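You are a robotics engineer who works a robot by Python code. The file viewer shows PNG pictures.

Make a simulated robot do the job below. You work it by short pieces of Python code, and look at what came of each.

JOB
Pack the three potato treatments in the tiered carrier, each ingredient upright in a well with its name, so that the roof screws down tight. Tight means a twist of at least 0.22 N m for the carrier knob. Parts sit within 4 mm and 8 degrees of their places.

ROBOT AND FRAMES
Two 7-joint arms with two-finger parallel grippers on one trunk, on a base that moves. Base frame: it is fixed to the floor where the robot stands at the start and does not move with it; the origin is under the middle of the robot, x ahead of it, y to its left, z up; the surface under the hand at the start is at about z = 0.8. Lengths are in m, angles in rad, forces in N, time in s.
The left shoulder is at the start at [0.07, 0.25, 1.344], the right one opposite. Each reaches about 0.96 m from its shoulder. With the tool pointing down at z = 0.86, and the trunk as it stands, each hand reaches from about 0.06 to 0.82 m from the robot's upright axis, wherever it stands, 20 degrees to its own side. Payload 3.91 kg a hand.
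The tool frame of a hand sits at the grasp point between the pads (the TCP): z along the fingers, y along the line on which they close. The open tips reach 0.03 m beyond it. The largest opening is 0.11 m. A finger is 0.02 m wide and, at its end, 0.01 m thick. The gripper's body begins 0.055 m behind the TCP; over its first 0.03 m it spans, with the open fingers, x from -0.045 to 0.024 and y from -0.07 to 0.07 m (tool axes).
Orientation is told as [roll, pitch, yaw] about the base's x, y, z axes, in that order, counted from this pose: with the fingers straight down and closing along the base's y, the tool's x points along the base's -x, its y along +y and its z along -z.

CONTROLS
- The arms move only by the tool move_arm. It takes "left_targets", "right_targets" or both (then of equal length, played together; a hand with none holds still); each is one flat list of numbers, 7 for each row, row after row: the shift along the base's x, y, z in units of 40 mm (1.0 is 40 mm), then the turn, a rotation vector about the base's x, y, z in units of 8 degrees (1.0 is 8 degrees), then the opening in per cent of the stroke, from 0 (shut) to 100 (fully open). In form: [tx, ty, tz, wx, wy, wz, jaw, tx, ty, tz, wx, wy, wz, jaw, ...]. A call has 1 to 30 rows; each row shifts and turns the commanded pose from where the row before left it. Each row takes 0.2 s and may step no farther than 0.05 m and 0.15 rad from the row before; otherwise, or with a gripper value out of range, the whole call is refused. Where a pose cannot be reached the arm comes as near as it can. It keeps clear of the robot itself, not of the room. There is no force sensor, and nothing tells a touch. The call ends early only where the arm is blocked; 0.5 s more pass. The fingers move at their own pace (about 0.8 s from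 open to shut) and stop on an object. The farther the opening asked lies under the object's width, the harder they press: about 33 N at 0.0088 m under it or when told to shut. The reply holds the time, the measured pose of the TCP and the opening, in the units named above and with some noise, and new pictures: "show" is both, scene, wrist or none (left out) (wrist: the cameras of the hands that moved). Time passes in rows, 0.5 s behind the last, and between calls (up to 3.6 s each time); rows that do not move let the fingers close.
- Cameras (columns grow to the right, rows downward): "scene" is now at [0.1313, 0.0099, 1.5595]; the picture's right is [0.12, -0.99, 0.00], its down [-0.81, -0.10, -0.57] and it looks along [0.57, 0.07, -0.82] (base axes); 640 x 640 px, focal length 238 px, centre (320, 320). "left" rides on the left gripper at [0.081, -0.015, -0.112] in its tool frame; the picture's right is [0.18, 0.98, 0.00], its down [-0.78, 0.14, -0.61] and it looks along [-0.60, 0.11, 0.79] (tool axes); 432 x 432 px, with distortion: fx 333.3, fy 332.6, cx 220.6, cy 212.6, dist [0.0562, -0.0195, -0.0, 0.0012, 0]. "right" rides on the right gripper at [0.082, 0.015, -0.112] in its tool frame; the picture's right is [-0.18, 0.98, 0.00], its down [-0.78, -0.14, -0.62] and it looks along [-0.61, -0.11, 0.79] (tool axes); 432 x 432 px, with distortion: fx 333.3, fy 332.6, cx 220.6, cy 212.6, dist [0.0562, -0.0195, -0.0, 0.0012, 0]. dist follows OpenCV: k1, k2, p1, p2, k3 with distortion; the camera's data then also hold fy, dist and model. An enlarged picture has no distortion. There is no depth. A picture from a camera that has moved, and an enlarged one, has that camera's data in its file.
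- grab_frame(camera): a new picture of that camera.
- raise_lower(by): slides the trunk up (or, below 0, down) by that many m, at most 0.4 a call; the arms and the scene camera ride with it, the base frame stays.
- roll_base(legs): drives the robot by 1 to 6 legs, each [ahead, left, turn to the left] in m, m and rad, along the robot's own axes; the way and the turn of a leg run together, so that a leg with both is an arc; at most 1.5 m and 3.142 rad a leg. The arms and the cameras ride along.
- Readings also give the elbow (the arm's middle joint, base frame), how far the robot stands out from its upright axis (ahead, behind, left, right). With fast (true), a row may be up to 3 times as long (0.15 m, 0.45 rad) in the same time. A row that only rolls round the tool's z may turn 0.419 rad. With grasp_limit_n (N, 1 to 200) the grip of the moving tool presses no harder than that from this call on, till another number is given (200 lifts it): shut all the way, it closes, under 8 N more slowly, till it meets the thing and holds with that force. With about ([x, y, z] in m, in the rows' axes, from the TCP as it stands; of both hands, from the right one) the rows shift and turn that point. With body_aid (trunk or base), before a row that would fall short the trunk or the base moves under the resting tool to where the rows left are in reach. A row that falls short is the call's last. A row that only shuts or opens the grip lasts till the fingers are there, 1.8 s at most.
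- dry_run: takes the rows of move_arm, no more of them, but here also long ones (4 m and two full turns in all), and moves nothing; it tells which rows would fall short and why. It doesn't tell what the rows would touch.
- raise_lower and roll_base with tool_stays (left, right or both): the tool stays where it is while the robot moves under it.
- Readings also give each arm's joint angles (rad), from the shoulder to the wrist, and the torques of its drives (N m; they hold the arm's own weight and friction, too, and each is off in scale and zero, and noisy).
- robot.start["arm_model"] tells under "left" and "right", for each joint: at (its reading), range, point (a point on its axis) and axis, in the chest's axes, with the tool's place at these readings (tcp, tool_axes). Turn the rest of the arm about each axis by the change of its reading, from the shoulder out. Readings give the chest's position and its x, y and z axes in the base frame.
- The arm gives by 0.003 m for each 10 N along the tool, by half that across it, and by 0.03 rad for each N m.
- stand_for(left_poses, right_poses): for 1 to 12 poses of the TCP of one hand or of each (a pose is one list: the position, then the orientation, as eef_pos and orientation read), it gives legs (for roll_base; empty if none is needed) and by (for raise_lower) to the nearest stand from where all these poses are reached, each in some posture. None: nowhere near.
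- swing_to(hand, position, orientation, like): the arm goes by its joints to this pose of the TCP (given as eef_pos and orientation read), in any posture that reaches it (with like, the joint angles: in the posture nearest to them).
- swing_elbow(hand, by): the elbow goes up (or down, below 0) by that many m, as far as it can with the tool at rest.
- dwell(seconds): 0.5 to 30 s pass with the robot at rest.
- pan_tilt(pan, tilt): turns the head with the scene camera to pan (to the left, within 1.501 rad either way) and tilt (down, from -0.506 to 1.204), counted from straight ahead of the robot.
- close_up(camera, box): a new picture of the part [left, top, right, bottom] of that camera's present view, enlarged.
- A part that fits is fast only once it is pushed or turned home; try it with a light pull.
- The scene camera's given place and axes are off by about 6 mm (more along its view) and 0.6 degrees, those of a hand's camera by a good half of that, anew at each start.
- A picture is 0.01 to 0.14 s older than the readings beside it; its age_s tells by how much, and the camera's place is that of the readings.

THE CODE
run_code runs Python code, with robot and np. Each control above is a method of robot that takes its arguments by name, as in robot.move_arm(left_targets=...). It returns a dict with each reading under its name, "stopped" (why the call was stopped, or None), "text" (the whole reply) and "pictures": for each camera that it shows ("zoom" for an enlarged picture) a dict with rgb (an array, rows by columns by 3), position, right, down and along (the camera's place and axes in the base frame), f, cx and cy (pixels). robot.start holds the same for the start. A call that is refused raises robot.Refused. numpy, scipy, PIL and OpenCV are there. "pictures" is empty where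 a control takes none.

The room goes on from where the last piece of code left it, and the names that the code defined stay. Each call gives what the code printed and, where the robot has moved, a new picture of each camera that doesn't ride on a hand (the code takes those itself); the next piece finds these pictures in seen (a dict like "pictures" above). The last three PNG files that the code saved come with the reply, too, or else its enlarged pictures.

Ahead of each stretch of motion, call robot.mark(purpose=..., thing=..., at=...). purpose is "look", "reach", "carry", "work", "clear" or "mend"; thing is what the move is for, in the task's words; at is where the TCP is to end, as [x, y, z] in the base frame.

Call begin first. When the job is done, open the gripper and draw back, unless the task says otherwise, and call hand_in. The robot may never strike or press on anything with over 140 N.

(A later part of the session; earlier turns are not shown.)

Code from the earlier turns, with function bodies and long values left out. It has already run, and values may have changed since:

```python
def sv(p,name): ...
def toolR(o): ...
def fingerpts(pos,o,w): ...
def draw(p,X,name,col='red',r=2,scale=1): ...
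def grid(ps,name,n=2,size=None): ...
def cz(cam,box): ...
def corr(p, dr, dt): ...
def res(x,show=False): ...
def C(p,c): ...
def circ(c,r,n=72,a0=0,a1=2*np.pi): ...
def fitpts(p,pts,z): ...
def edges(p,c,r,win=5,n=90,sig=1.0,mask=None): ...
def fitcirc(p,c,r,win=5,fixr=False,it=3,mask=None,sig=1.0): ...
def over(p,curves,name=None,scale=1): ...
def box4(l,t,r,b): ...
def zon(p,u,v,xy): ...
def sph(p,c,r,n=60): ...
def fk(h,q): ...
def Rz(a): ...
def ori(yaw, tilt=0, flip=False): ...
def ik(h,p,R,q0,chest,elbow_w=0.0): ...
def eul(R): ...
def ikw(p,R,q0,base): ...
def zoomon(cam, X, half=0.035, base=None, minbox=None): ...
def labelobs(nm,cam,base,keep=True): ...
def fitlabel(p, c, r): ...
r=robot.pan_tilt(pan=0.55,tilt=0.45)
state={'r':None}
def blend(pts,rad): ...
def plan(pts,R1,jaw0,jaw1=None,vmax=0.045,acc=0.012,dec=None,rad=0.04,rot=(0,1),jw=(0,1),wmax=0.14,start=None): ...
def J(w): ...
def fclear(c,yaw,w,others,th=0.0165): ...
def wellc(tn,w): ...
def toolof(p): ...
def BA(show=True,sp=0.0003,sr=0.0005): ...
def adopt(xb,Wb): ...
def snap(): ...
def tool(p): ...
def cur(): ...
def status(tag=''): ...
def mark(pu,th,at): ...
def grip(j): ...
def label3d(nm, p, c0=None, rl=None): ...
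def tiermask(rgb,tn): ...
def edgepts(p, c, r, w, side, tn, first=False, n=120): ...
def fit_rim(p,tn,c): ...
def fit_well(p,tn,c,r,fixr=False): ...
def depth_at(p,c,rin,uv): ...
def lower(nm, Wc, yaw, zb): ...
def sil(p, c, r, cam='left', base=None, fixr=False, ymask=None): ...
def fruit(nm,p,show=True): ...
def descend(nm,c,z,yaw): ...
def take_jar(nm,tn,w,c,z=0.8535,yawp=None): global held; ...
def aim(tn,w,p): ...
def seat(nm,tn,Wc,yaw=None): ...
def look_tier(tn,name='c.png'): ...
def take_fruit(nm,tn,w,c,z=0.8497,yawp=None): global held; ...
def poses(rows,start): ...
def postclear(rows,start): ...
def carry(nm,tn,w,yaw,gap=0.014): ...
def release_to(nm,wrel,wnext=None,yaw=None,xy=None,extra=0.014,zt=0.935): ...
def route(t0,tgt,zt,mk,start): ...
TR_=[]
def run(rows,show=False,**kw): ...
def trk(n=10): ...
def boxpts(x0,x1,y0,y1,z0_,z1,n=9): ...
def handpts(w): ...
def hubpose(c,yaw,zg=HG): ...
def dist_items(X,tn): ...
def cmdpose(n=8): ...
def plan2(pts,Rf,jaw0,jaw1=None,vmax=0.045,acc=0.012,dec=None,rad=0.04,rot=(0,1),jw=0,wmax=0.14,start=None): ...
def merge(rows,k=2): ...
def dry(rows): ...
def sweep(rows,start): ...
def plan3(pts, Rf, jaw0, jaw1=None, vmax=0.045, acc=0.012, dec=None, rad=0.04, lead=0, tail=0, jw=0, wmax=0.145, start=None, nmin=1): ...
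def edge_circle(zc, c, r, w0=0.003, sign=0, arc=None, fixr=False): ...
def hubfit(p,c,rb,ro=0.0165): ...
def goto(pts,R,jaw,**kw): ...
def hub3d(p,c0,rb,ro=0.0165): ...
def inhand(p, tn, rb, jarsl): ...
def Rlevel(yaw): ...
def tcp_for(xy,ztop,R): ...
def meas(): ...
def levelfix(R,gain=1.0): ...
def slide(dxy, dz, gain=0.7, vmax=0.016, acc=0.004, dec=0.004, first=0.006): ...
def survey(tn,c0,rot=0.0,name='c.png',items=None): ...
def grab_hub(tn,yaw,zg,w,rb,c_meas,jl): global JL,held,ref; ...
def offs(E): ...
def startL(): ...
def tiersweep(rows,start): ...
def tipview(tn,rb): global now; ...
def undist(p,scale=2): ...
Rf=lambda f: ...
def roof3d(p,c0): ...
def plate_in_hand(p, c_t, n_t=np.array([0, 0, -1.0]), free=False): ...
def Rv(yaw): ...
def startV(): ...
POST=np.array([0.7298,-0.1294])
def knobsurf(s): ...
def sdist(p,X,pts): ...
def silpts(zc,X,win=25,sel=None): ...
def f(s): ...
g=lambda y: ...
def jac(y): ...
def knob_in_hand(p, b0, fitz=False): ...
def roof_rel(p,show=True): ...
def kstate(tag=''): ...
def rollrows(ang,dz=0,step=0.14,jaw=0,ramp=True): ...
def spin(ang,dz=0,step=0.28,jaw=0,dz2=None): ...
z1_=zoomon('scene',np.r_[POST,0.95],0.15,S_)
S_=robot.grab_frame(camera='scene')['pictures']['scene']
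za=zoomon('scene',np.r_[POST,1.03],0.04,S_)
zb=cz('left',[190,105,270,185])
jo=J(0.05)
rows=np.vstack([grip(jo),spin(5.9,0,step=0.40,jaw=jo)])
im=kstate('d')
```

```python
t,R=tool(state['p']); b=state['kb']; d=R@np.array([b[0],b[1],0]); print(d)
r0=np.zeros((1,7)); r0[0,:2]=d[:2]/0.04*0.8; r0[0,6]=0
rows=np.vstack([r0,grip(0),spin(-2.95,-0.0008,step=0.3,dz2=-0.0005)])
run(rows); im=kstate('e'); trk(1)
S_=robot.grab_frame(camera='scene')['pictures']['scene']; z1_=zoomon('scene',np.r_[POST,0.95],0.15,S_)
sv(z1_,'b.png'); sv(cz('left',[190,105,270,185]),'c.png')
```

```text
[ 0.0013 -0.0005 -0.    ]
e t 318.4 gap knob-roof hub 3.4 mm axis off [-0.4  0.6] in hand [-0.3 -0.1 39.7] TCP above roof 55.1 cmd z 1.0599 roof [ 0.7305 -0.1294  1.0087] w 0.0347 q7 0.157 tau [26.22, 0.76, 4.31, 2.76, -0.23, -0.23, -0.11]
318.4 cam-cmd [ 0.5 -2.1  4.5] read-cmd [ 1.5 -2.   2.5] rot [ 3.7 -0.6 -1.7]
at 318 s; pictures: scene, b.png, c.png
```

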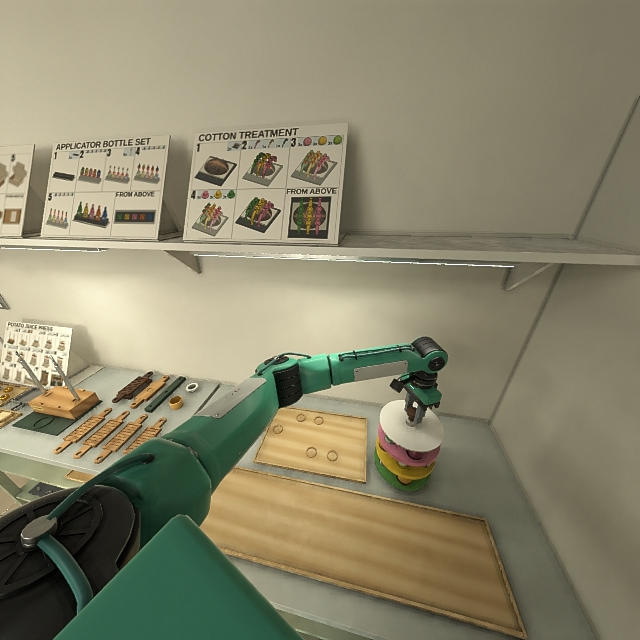

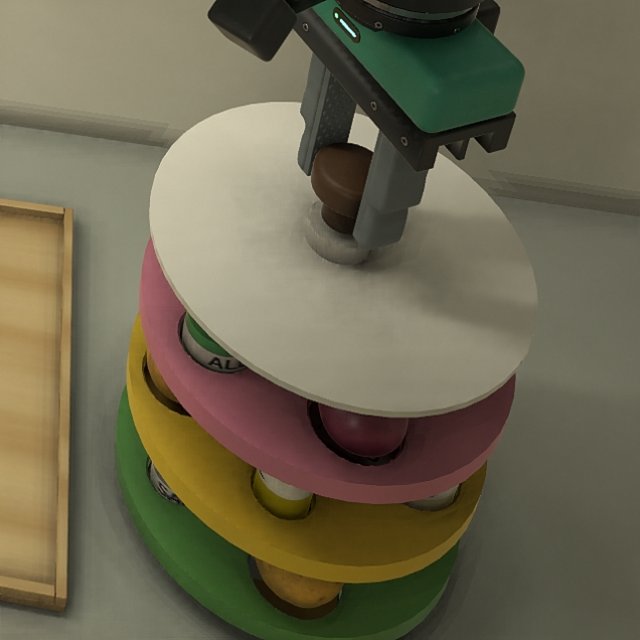

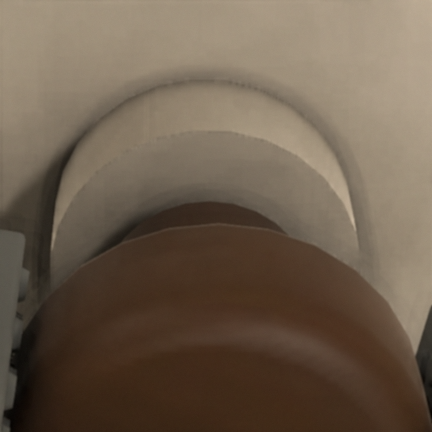

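```python
rows=spin(-2.95,-0.0004,step=0.3,dz2=-0.0004)
run(rows); im=kstate('f'); trk(1)
S_=robot.grab_frame(camera='scene')['pictures']['scene']; z1_=zoomon('scene',np.r_[POST,0.95],0.15,S_)
sv(z1_,'b.png'); sv(cz('left',[190,105,270,185]),'c.png')
```

```text
f t 320.9 gap knob-roof hub 3.3 mm axis off [-0.7  0.5] in hand [ 0.1 -0.1 39. ] TCP above roof 54.3 cmd z 1.0591 roof [ 0.7307 -0.1299  1.0057] w 0.0347 q7 -2.758 tau [26.63, 0.86, 5.13, 2.17, -0.22, -0.04, -0.09]
320.9 cam-cmd [ 1.1 -2.2  1.6] read-cmd [ 2.3 -1.   2.3] rot [-1.6  7.4 -0.3]
at 321 s; pictures: scene, b.png, c.png
```

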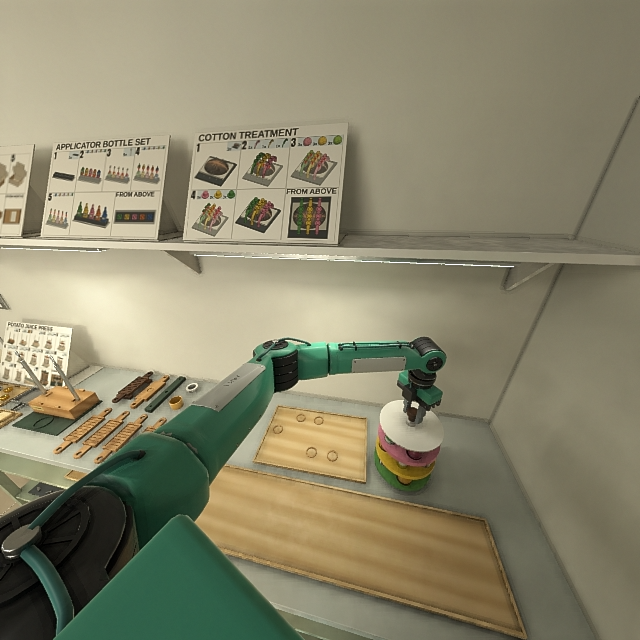

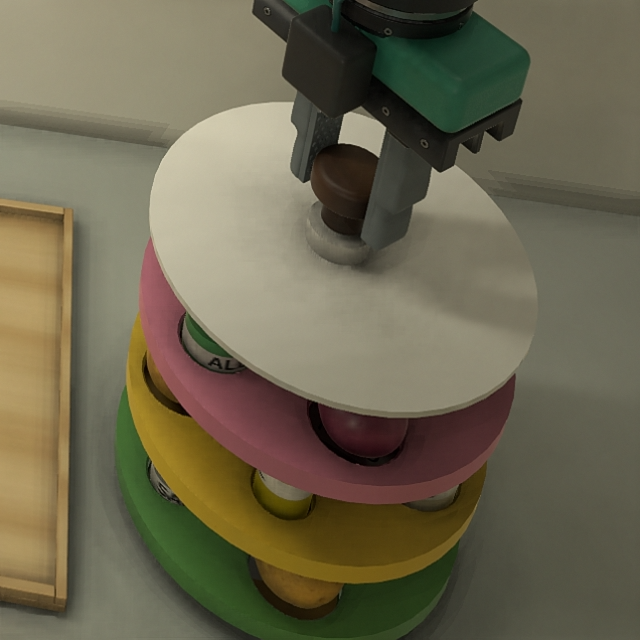

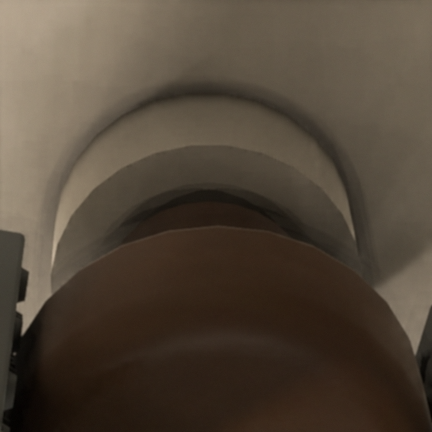

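```python
def look_():
    S_=robot.grab_frame(camera='scene')['pictures']['scene']; z1_=zoomon('scene',np.r_[POST,0.95],0.15,S_)
    sv(z1_,'b.png'); sv(cz('left',[190,105,270,185]),'c.png')
rows=np.vstack([grip(jo),spin(5.9,0,step=0.40,jaw=jo)])
run(rows); im=kstate('g'); sv(cz('left',[190,105,270,185]),'a.png')
b=state['kb']
if np.hypot(b[0],b[1])<0.002:
    rows=np.vstack([grip(0),spin(-3.9,-0.0004,step=0.3,dz2=-0.0003)])
    run(rows); im=kstate('h'); trk(1); look_()
```

```text
g t 325.2 gap knob-roof hub 3.1 mm axis off [-0.6  0.6] in hand [ 0.2  0.3 38.4] TCP above roof 53.5 cmd z 1.0591 roof [ 0.7292 -0.129   1.0067] w 0.0497 q7 3.016 tau [26.36, -0.21, 4.78, 5.83, -0.05, -0.09, -0.08]
h t 329.6 gap knob-roof hub 2.1 mm axis off [-0.5  0.5] in hand [-0.7  0.  38.4] TCP above roof 52.6 cmd z 1.0584 roof [ 0.7307 -0.129   1.0064] w 0.0345 q7 -0.773 tau [30.01, 0.84, 6.88, 3.02, -0.33, 0.08, -0.04]
329.6 cam-cmd [ 1.1 -1.1  1.3] read-cmd [ 1.5 -1.7  0.4] rot [ 0.2  0.9 -0.2]
at 330 s; pictures: scene, a.png, b.png, c.png
```

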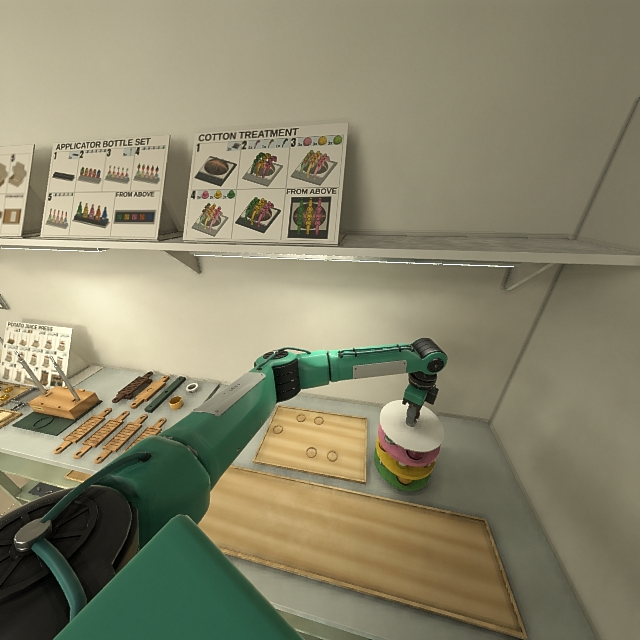

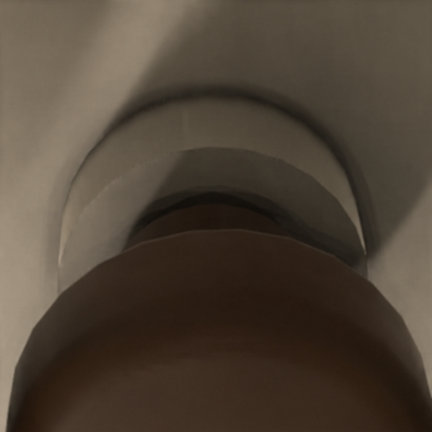

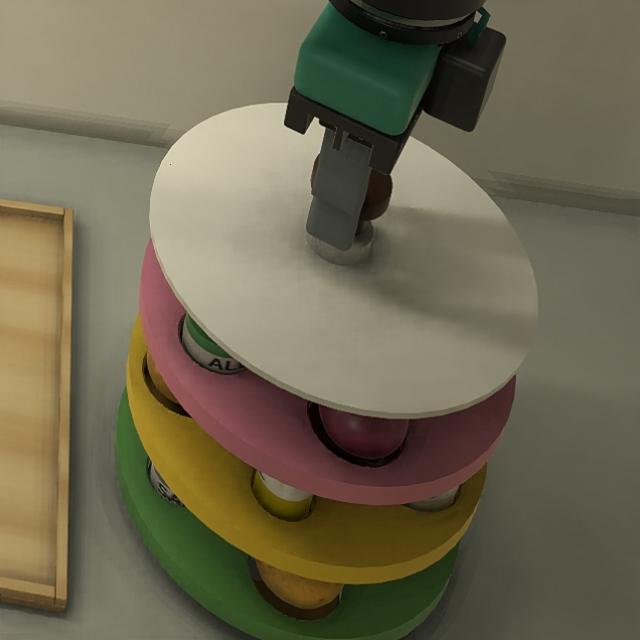

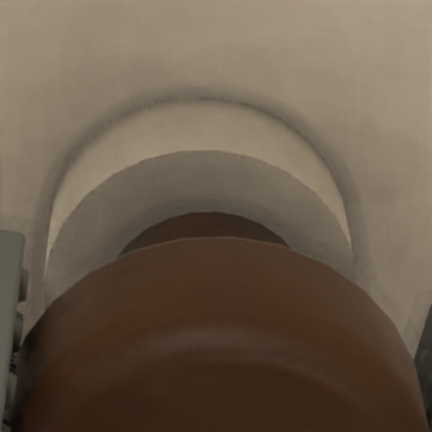

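```python
rows=spin(-2.0,-0.0004,step=0.3,dz2=-0.0002)
run(rows); im=kstate('i'); trk(1); look_()
```

```text
i t 331.5 gap knob-roof hub 2.1 mm axis off [-0.9  0.5] in hand [-0.3 -0.1 38. ] TCP above roof 52.1 cmd z 1.0578 roof [ 0.7299 -0.1295  1.0061] w 0.0345 q7 -2.754 tau [29.03, 1.47, 6.33, 1.87, -0.67, 0.33, -0.11]
331.5 cam-cmd [ 0.8 -2.2  1.1] read-cmd [ 1.7 -1.9  0.5] rot [1.7 8.2 0.3]
at 332 s; pictures: scene, b.png, c.png
```

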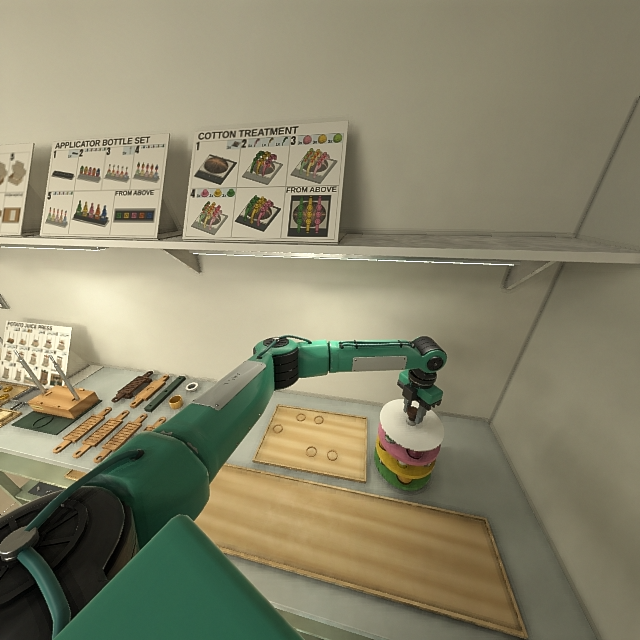

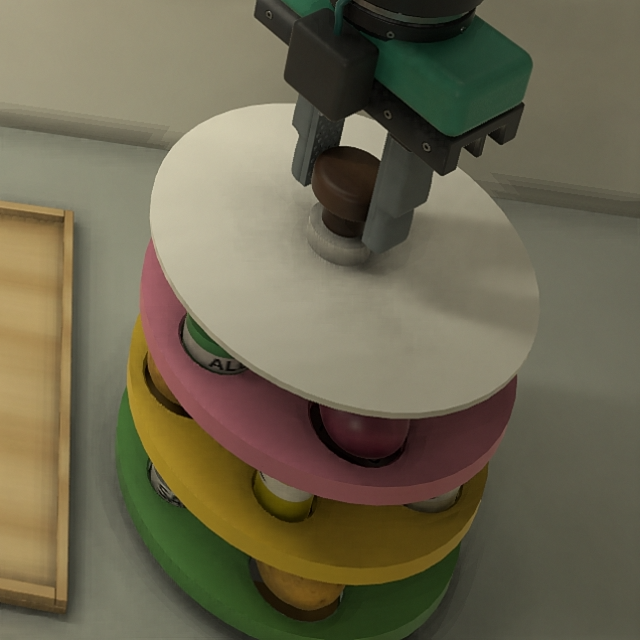

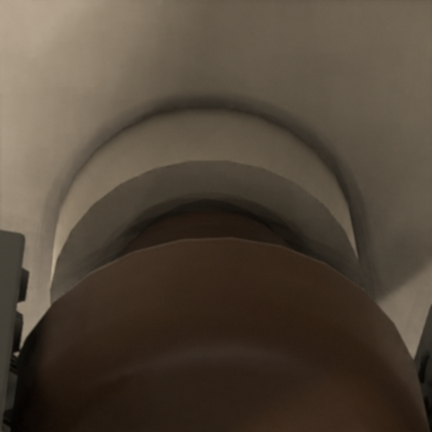

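```python
rows=np.vstack([grip(jo),spin(5.9,0,step=0.40,jaw=jo)])
run(rows); im=kstate('j'); sv(cz('left',[190,105,270,185]),'a.png')
b=state['kb']
if np.hypot(b[0],b[1])<0.002:
    rows=np.vstack([grip(0),spin(-3.0,-0.0004,step=0.3,dz2=-0.0003)])
    run(rows); im=kstate('k'); trk(1); look_()
```

```text
j t 335.7 gap knob-roof hub 2.0 mm axis off [-0.6  0.7] in hand [ 0.5  0.1 38.7] TCP above roof 52.7 cmd z 1.0578 roof [ 0.7298 -0.1292  1.0067] w 0.0506 q7 3.012 tau [27.11, -0.58, 4.23, 5.56, -0.02, 0.11, -0.07]
k t 339.7 gap knob-roof hub 1.2 mm axis off [-0.4  0.1] in hand [ 0.4 -0.  38.6] TCP above roof 51.8 cmd z 1.0571 roof [ 0.73   -0.1312  1.0067] w 0.0345 q7 0.122 tau [25.55, 0.3, 4.15, 3.34, 0.15, -1.13, -0.15]
339.7 cam-cmd [ 0.2 -3.8  2.2] read-cmd [ 1.3 -2.4  1.1] rot [-6.  -5.5  4.8]
at 340 s; pictures: scene, a.png, b.png, c.png
```

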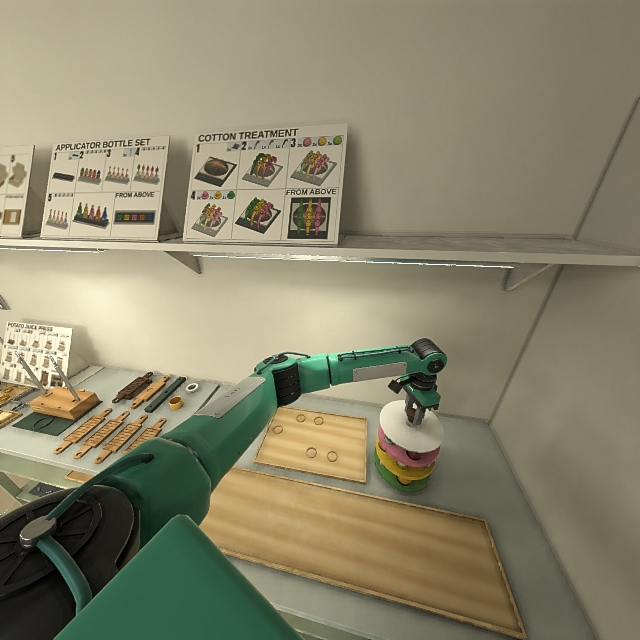

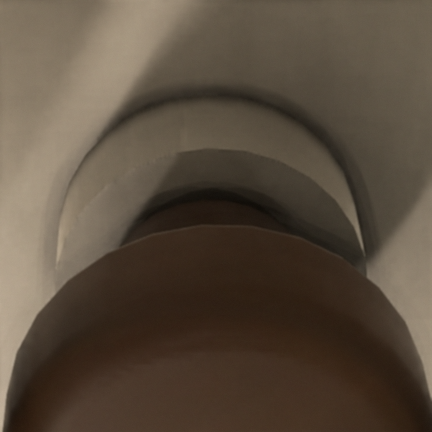

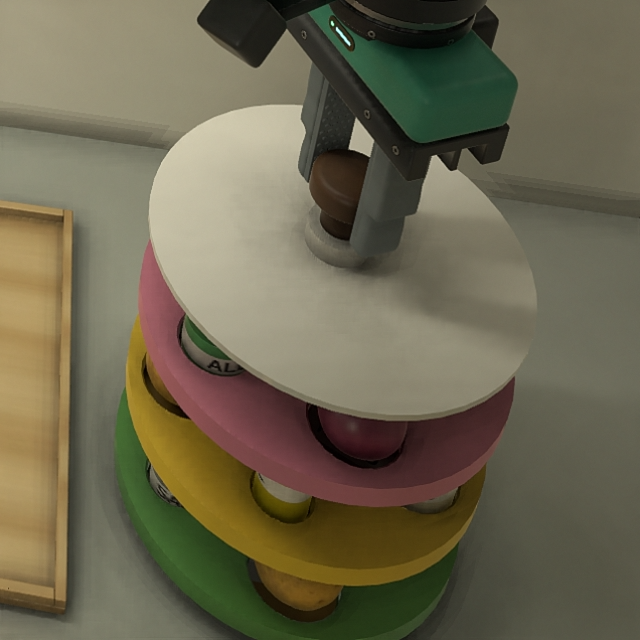

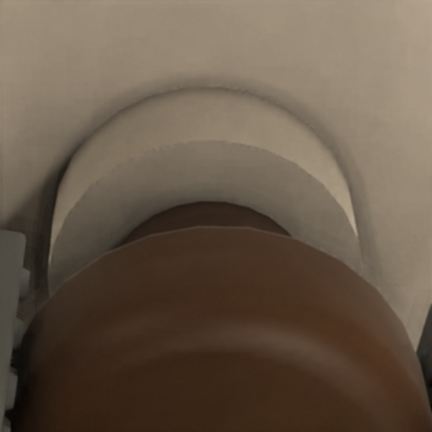

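```python
rows=rollrows(-0.7,-0.0001,step=0.145)
run(rows); im=kstate('l'); trk(1); look_()
```

```text
l t 341.5 gap knob-roof hub 1.0 mm axis off [-0.4  0.2] in hand [ 0.3 -0.  38.7] TCP above roof 51.7 cmd z 1.0570 roof [ 0.7307 -0.1294  1.0073] w 0.0345 q7 -0.571 tau [27.0, 1.15, 5.49, 3.09, -0.29, -0.58, -0.09]
341.5 cam-cmd [ 0.7 -2.   2.7] read-cmd [ 0.9 -2.4  1.1] rot [-7.7 -1.8  2.9]
at 341 s; pictures: scene, b.png, c.png
```

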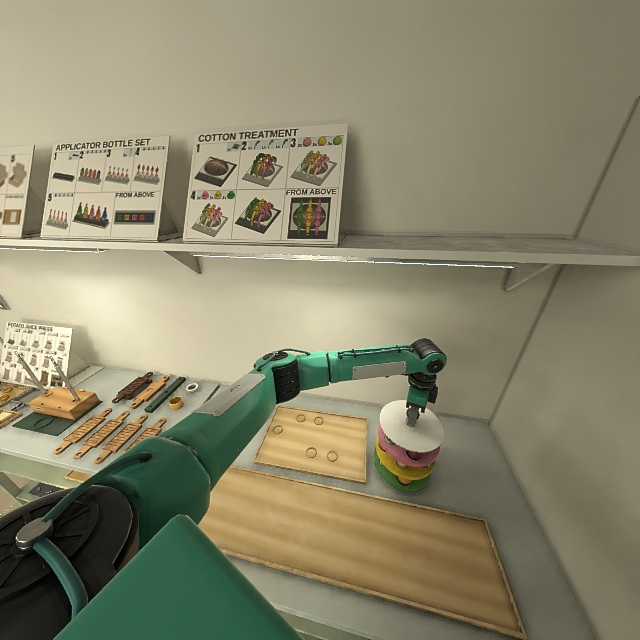

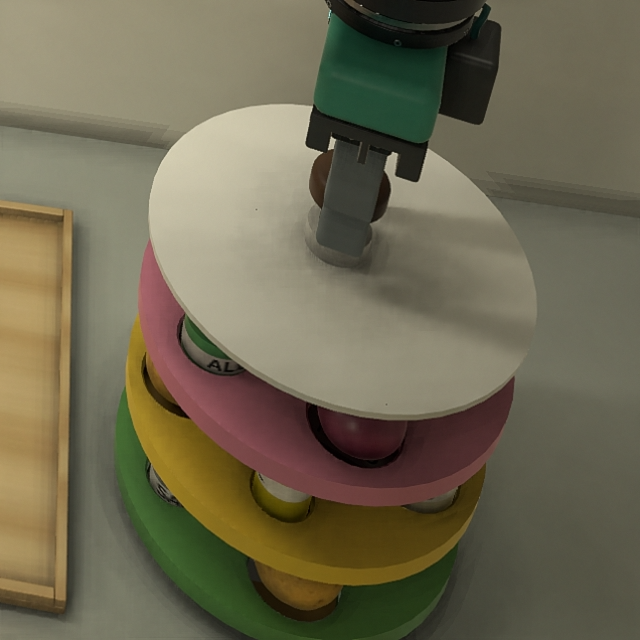

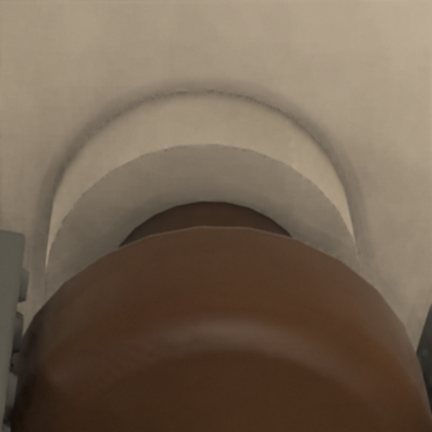

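```python
def tau7(): return state['r']['left_joint torques'][6]
for k in range(4):
    if state['r']['left_joint angles'][6]<-2.45: break
    run(spin(-0.55,-0.0001,step=0.3)); im=kstate('m%d'%k); trk(1)
    if tau7()<-0.2: break
look_()
```

```text
m0 t 342.4 gap knob-roof hub 1.2 mm axis off [-0.8  0.2] in hand [ 0.5  0.  38.4] TCP above roof 51.6 cmd z 1.0569 roof [ 0.731  -0.1289  1.0073] w 0.0345 q7 -1.108 tau [28.14, 0.92, 5.23, 2.61, -0.44, -0.66, -0.11]
342.4 cam-cmd [ 1.2 -1.6  2.7] read-cmd [ 1.6 -2.5  0.9] rot [-4.1  2.9  4.6]
m1 t 343.3 gap knob-roof hub 1.1 mm axis off [-0.7  0.2] in hand [ 0.5 -0.1 38.4] TCP above roof 51.5 cmd z 1.0568 roof [ 0.7304 -0.1292  1.0055] w 0.0345 q7 -1.66 tau [27.73, 1.24, 5.59, 1.56, -0.88, 0.15, -0.1]
343.3 cam-cmd [ 0.3 -1.7  0.9] read-cmd [ 1.6 -2.3  0.9] rot [-2.9  6.1  3.5]
m2 t 344.3 gap knob-roof hub 1.0 mm axis off [-1.   0.2] in hand [ 0.6 -0.1 38.3] TCP above roof 51.3 cmd z 1.0567 roof [ 0.7298 -0.1289  1.0066] w 0.0345 q7 -2.206 tau [28.14, 0.7, 5.52, 1.78, -0.45, -0.02, -0.09]
344.3 cam-cmd [ 0.1 -1.1  1.9] read-cmd [ 1.8 -0.3  0. ] rot [-0.1  9.7  3.8]
m3 t 345.3 gap knob-roof hub 1.0 mm axis off [-1.   0.6] in hand [ 0.6 -0.1 38.2] TCP above roof 51.2 cmd z 1.0566 roof [ 0.7288 -0.1294  1.0073] w 0.0345 q7 -2.749 tau [29.48, -0.26, 6.13, 1.49, -0.6, 0.43, -0.1]
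345.3 cam-cmd [-0.7 -1.7  2.6] read-cmd [ 2.  -0.1  0. ] rot [1.9 8.7 7.4]
at 345 s; pictures: scene, b.png, c.png
```

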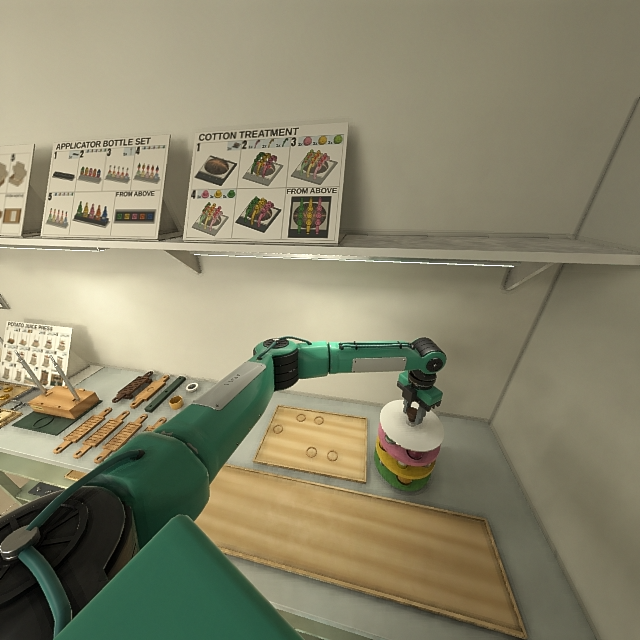

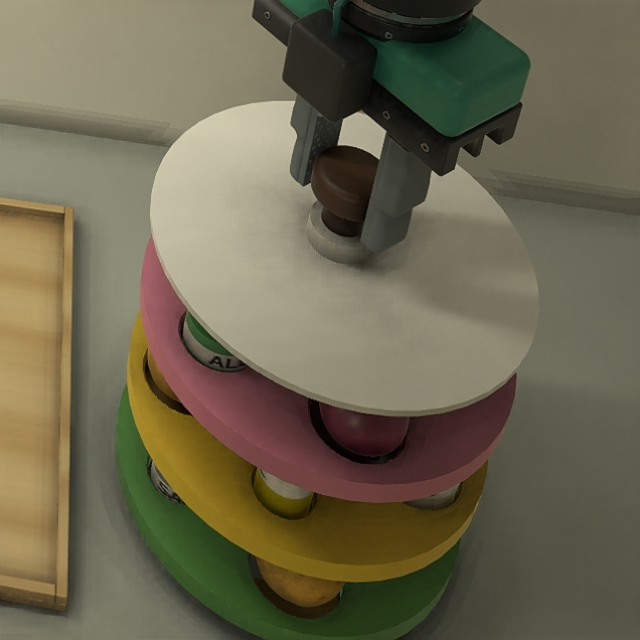

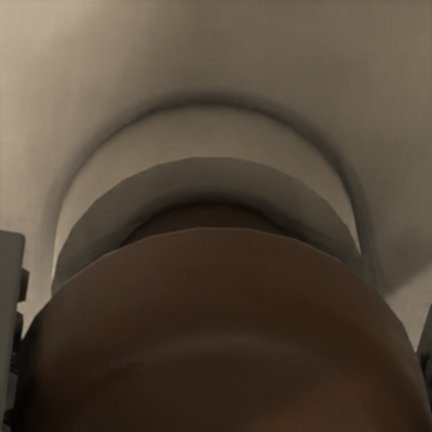

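```python
rows=np.vstack([grip(jo),spin(5.9,0,step=0.40,jaw=jo)])
run(rows); im=kstate('n'); sv(cz('left',[190,105,270,185]),'a.png')
b=state['kb']
if np.hypot(b[0],b[1])<0.002:
    run(np.vstack([grip(0),spin(-0.85,-0.0002,step=0.3)])); im=kstate('o'); trk(1)
    for k in range(4):
        if tau7()<-0.19: break
        run(spin(-0.55,-0.0001,step=0.3)); im=kstate('p%d'%k); trk(1)
    look_()
```

```text
n t 349.5 gap knob-roof hub 0.8 mm axis off [-0.7  0.4] in hand [-0.4  0.7 37.8] TCP above roof 50.6 cmd z 1.0566 roof [ 0.7298 -0.1302  1.0079] w 0.0504 q7 3.011 tau [27.13, -0.84, 4.43, 5.79, 0.01, -0.03, -0.12]
o t 351.7 gap knob-roof hub 0.5 mm axis off [-0.6  0.5] in hand [-0.2 -0.1 37.8] TCP above roof 50.3 cmd z 1.0564 roof [ 0.7298 -0.1295  1.0068] w 0.0346 q7 2.206 tau [28.45, 0.37, 5.58, 4.99, -0.22, 0.28, -0.09]
351.7 cam-cmd [ 0.1 -2.3  1.5] read-cmd [ 1.2 -1.9  0. ] rot [ 7.1  0.6 10.8]
p0 t 352.7 gap knob-roof hub 0.5 mm axis off [-0.4  0.7] in hand [-0.2 -0.1 37.8] TCP above roof 50.3 cmd z 1.0563 roof [ 0.7294 -0.1294  1.0072] w 0.0346 q7 1.681 tau [27.19, -0.13, 5.1, 4.95, 0.18, -0.38, -0.16]
352.7 cam-cmd [-0.5 -2.4  1.9] read-cmd [ 1.1 -1.9  0. ] rot [ 8.6 -1.8  8.4]
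p1 t 353.6 gap knob-roof hub 0.5 mm axis off [-0.3  0.4] in hand [-0.1 -0.1 37.8] TCP above roof 50.3 cmd z 1.0562 roof [ 0.7306 -0.1293  1.008 ] w 0.0346 q7 1.152 tau [27.74, -0.05, 5.39, 3.81, -0.09, -0.04, -0.25]
353.6 cam-cmd [ 0.6 -1.9  2.8] read-cmd [ 1.2 -2.   0. ] rot [ 4.1 -3.2 12.2]
at 354 s; pictures: scene, a.png, b.png, c.png
```

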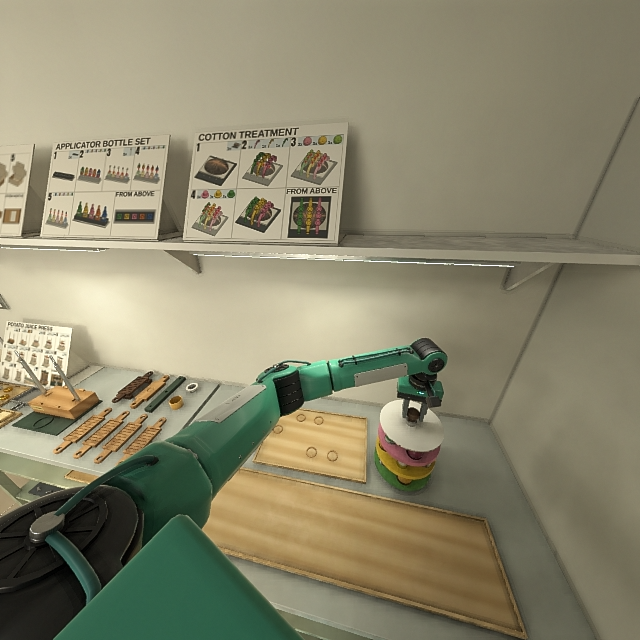

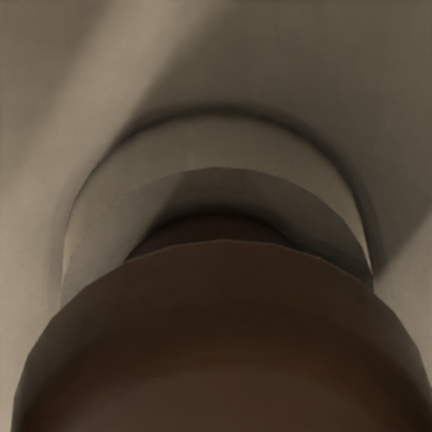

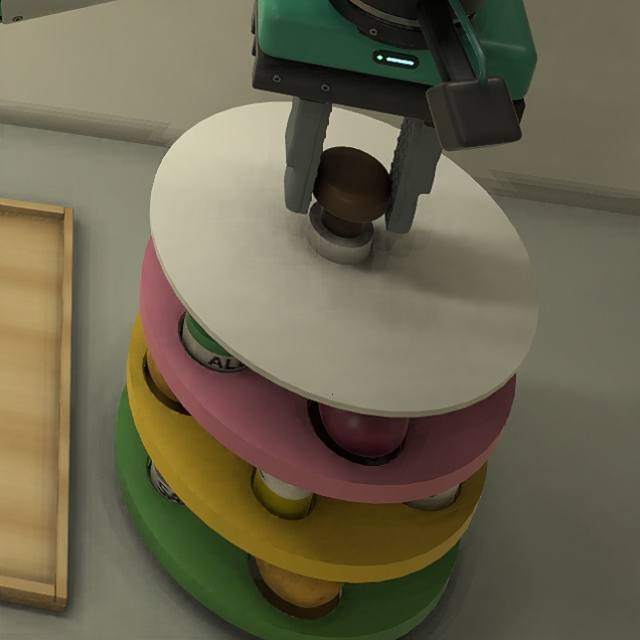

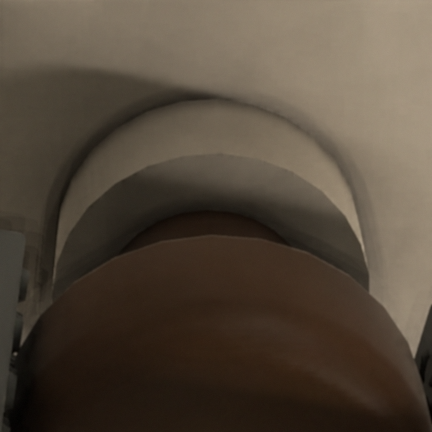

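```python
def tauavg(n=8):
    v=[]
    for i in range(n):
        r=robot.grab_frame(camera='left')
        if 'left_joint torques' in r: v.append(r['left_joint torques'])
    return np.array(v)
v=tauavg(); print(v, r.keys() if 0 else '')
print([ (e['time'],e['tau'][6]) for e in TR_[-40:]])
```

```text
[] 
[(263.0, np.float64(0.0)), (268.9, np.float64(-0.14)), (271.6, np.float64(-0.03)), (273.2, np.float64(-0.07)), (273.8, np.float64(-0.02)), (279.8, np.float64(-0.14)), (281.3, np.float64(-0.04)), (282.4, np.float64(-0.1)), (286.7, np.float64(-0.04)), (288.0, np.float64(0.0)), (289.4, np.float64(-0.12)), (290.0, np.float64(-0.15)), (293.9, np.float64(-0.1)), (295.3, np.float64(-0.04)), (295.6, np.float64(-0.02)), (297.1, np.float64(-0.02)), (301.0, np.float64(-0.07)), (302.1, np.float64(-0.12)), (303.1, np.float64(-0.03)), (304.0, np.float64(-0.03)), (304.5, np.float64(0.02)), (307.6, np.float64(-0.07)), (311.1, np.float64(-0.08)), (315.4, np.float64(-0.06)), (318.4, np.float64(-0.11)), (320.9, np.float64(-0.09)), (325.2, np.float64(-0.08)), (329.6, np.float64(-0.04)), (331.5, np.float64(-0.11)), (335.7, np.float64(-0.07)), (339.7, np.float64(-0.15)), (341.5, np.float64(-0.09)), (342.4, np.float64(-0.11)), (343.3, np.float64(-0.1)), (344.3, np.float64(-0.09)), (345.3, np.float64(-0.1)), (349.5, np.float64(-0.12)), (351.7, np.float64(-0.09)), (352.7, np.float64(-0.16)), (353.6, np.float64(-0.25))]
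at 354 s; pictures: none, as the robot has not moved
```

```python
def tauavg(n=3):
    v=[state['r']['left_joint torques'][6]]
    for i in range(n):
        r=robot.dwell(seconds=0.5); v.append(r['left_joint torques'][6])
    return np.array(v)
run(rollrows(-0.3,0,step=0.15,ramp=False)); im=kstate('q'); trk(1)
v=tauavg(3); print(v,v.mean()); look_()
```

```text
q t 354.3 gap knob-roof hub 0.6 mm axis off [-0.1  0.4] in hand [ 0.  -0.2 37.6] TCP above roof 50.2 cmd z 1.0562 roof [ 0.7304 -0.1299  1.0067] w 0.0346 q7 0.859 tau [27.78, -0.47, 5.29, 3.87, 0.09, -0.18, -0.25]
354.3 cam-cmd [ 0.4 -2.6  1.5] read-cmd [ 1.3 -2.   0. ] rot [ 4.8 -4.  13.2]
[-0.25 -0.17 -0.16 -0.11] -0.17250000000000001
at 356 s; pictures: scene, b.png, c.png
```

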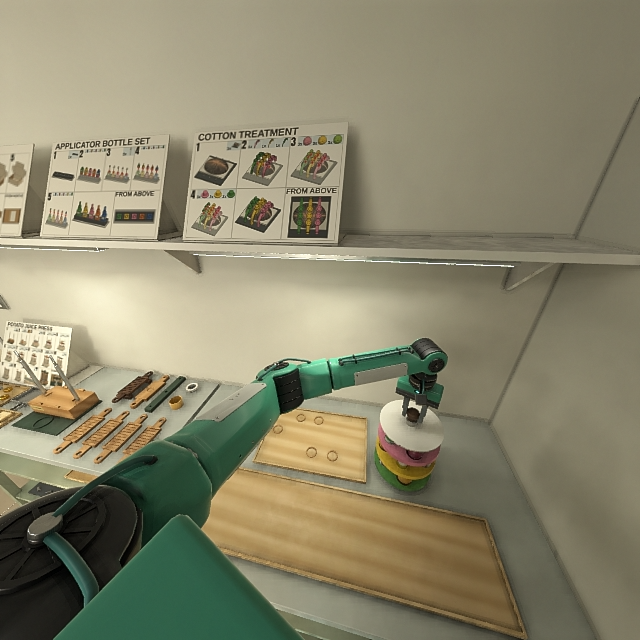

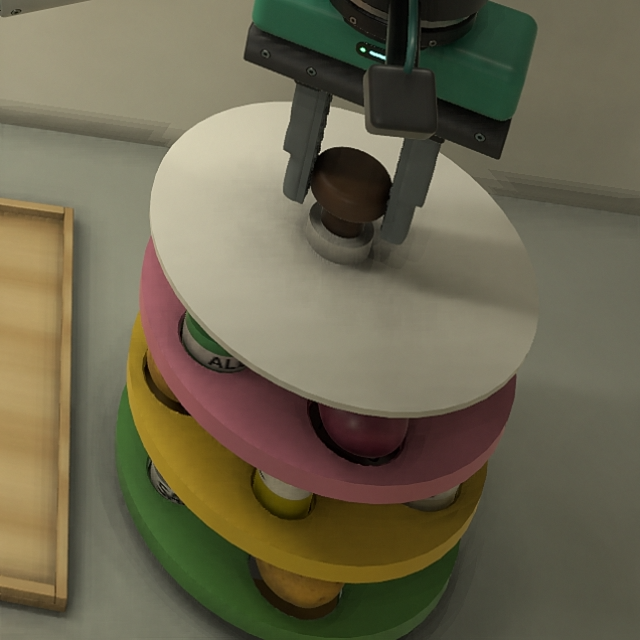

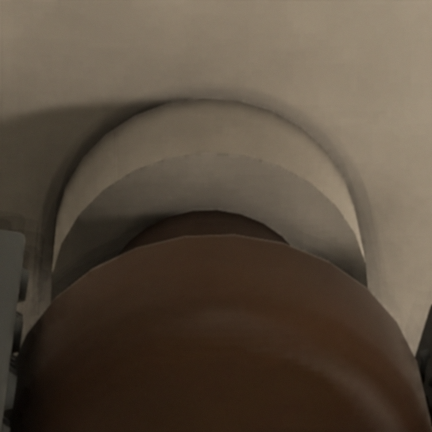

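```python
def knobtex(n=4):
    ims=[cz('left',[186,140,274,228])['rgb'].astype(float) for i in range(n)]
    a=np.mean(ims,0); g=a.mean(2)
    import cv2
    hp=cv2.GaussianBlur(g,(0,0),1.5)-cv2.GaussianBlur(g,(0,0),12)
    return a,np.clip(128+hp*40,0,255)
from PIL import Image
a0,h0=knobtex()
run(grip(0),grasp_limit_n=25)
print(state['r']['left_gripper_width'],tau7())
run(rollrows(-0.4,0,step=0.14,ramp=False)); im=kstate('r'); trk(1)
a1,h1=knobtex()
Image.fromarray(np.vstack([np.hstack([np.clip(a0*2,0,255),np.clip(a1*2,0,255)]),np.dstack([np.hstack([h0,h1])]*3)]).astype(np.uint8)).save('a.png')
look_()
```

```text
0.0346 0.0
r t 357.2 gap knob-roof hub 0.5 mm axis off [-0.4  0.3] in hand [-0.1 -0.1 37.8] TCP above roof 50.3 cmd z 1.0562 roof [ 0.7301 -0.1296  1.0066] w 0.0346 q7 0.473 tau [27.79, 0.68, 5.63, 3.92, -0.02, -1.03, -0.31]
357.2 cam-cmd [ 0.2 -1.9  1.4] read-cmd [ 1.1 -1.9  0. ] rot [-2.9 -4.3 14.3]
at 357 s; pictures: scene, a.png, b.png, c.png
```

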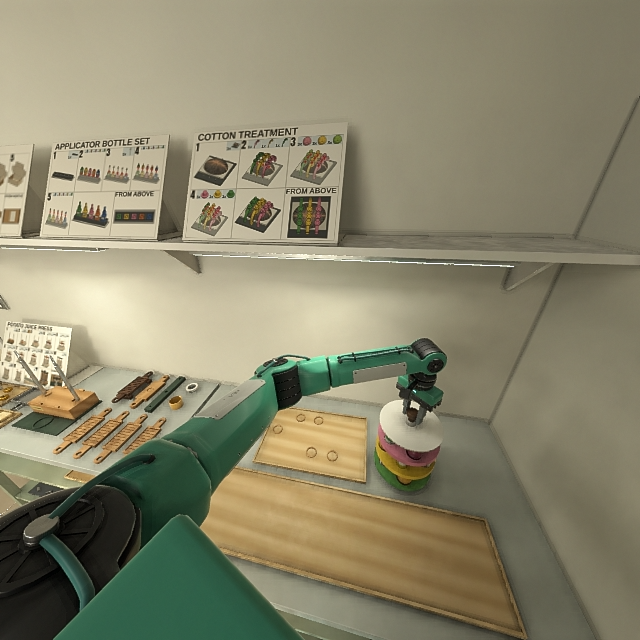

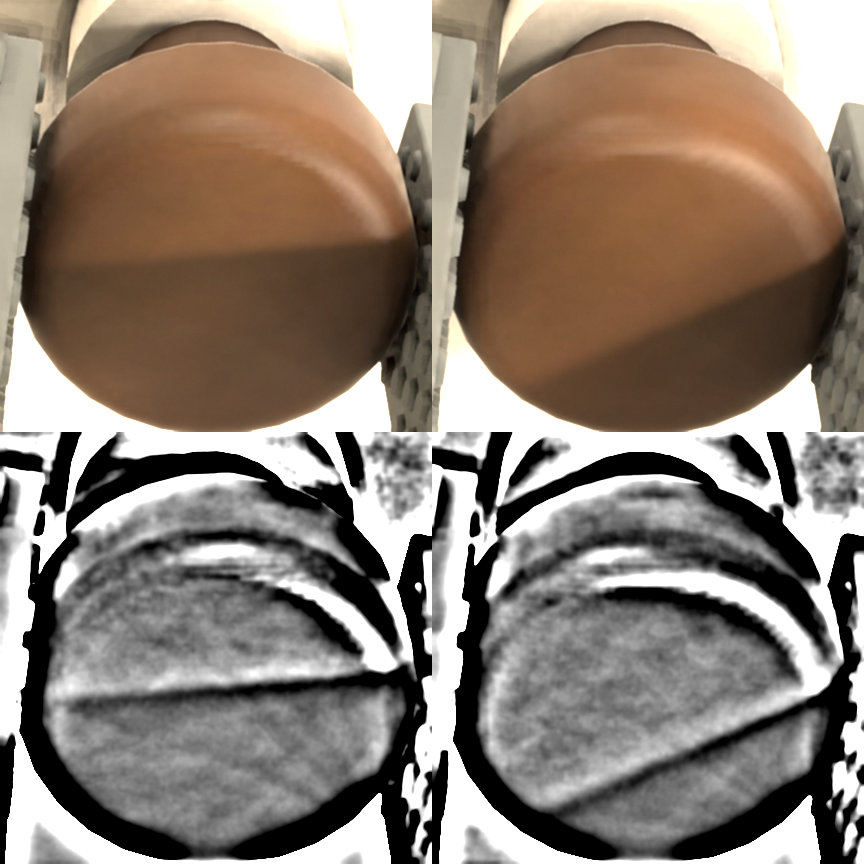

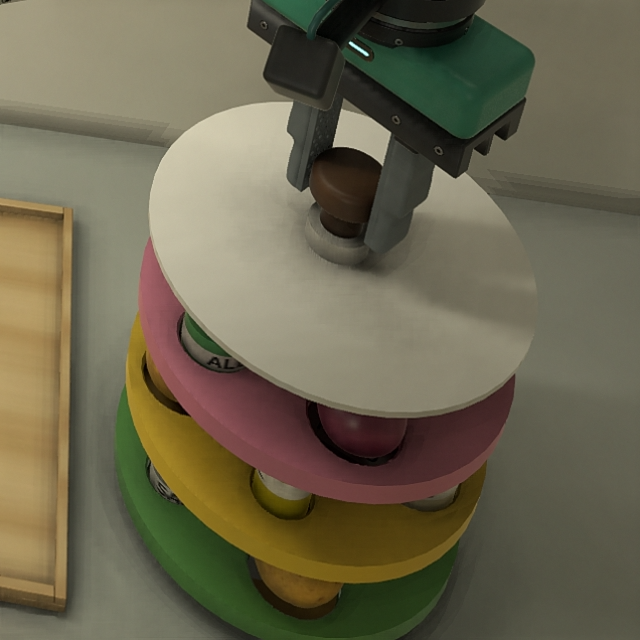

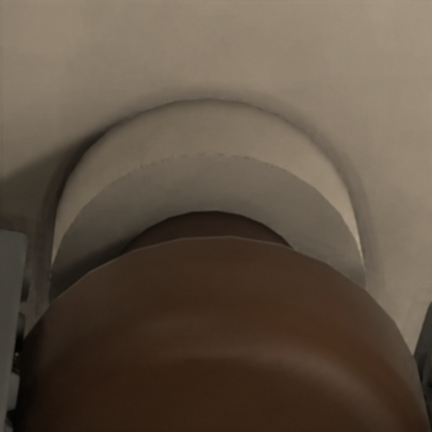

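```python
run(rollrows(-0.42,0,step=0.145,ramp=False)); im=kstate('s'); trk(1)
a2,h2=knobtex()
Image.fromarray(np.vstack([np.hstack([np.clip(a1*2,0,255),np.clip(a2*2,0,255)]),np.dstack([np.hstack([h1,h2])]*3)]).astype(np.uint8)).save('a.png')
look_()
```

```text
s t 358.2 gap knob-roof hub 0.4 mm axis off [-0.3  0.2] in hand [-0.4 -0.  37.8] TCP above roof 50.2 cmd z 1.0562 roof [ 0.7297 -0.1305  1.006 ] w 0.0346 q7 0.065 tau [28.38, 0.86, 5.22, 3.55, -0.21, -0.48, -0.4]
358.2 cam-cmd [-0.3 -2.4  0.8] read-cmd [ 1.  -1.7  0. ] rot [-5.9 -1.3 22.6]
at 358 s; pictures: scene, a.png, b.png, c.png
```

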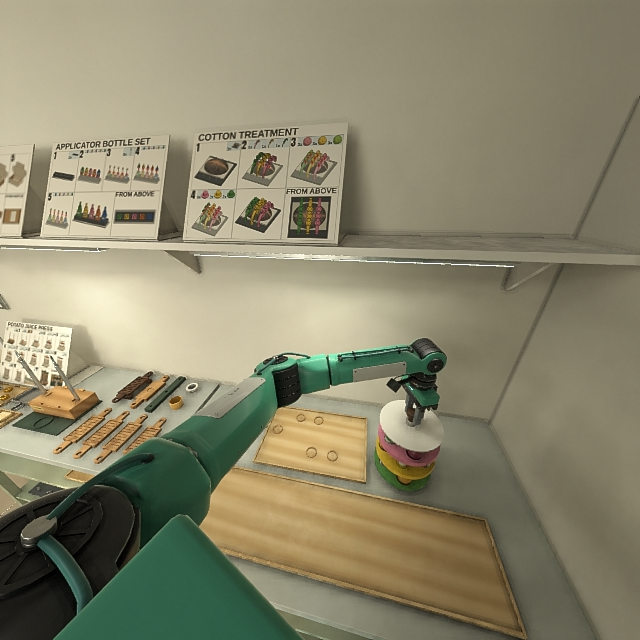

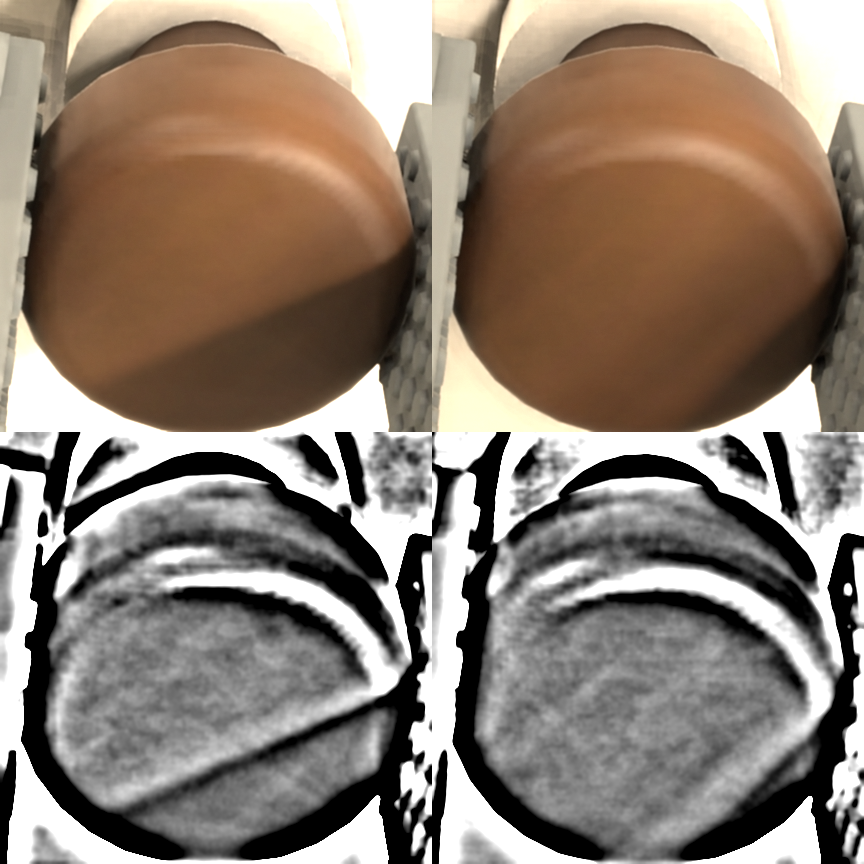

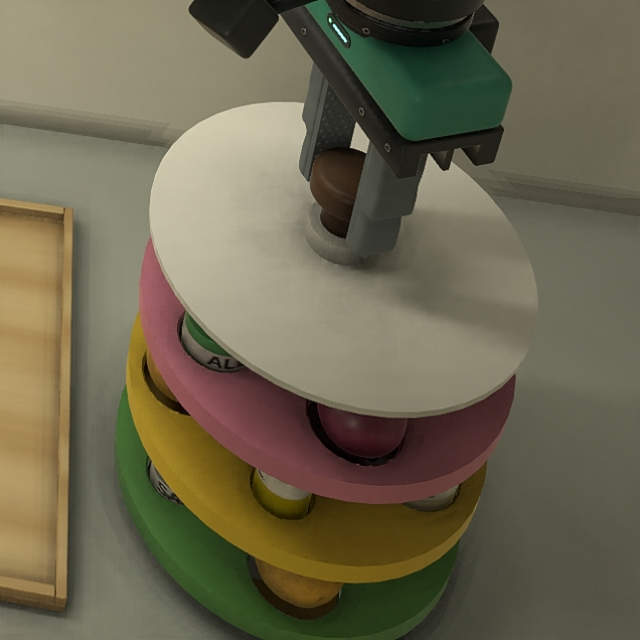

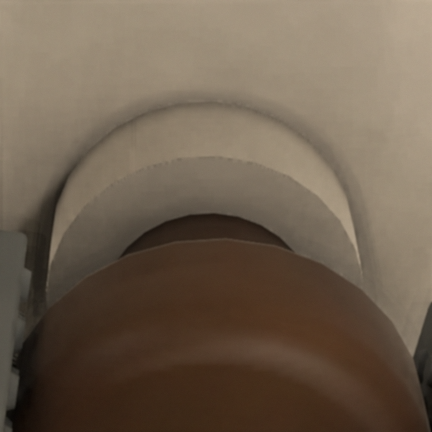

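```python
run(rollrows(-0.3,0,step=0.15,ramp=False)); im=kstate('t'); trk(1)
a3,h3=knobtex()
Image.fromarray(np.hstack([np.clip(a2*2,0,255),np.clip(a3*2,0,255)]).astype(np.uint8)).save('a.png')
look_()
q=np.array([e['q'][6] for e in TR_[-9:]]); ta=np.array([e['tau'][6] for e in TR_[-9:]]); print(np.c_[q,ta])
```

```text
t t 358.9 gap knob-roof hub 0.4 mm axis off [-0.4  0.1] in hand [-0.5 -0.1 37.9] TCP above roof 50.3 cmd z 1.0562 roof [ 0.7303 -0.1307  1.007 ] w 0.0346 q7 -0.229 tau [28.65, 0.62, 5.6, 3.53, -0.4, 0.0, -0.36]
358.9 cam-cmd [ 0.4 -2.5  1.8] read-cmd [ 1.1 -1.6  0. ] rot [-6.  -0.5 21.5]
[[ 3.011 -0.12 ]
 [ 2.206 -0.09 ]
 [ 1.681 -0.16 ]
 [ 1.152 -0.25 ]
 [ 0.859 -0.25 ]
 [ 0.857  0.   ]
 [ 0.473 -0.31 ]
 [ 0.065 -0.4  ]
 [-0.229 -0.36 ]]
at 359 s; pictures: scene, a.png, b.png, c.png
```

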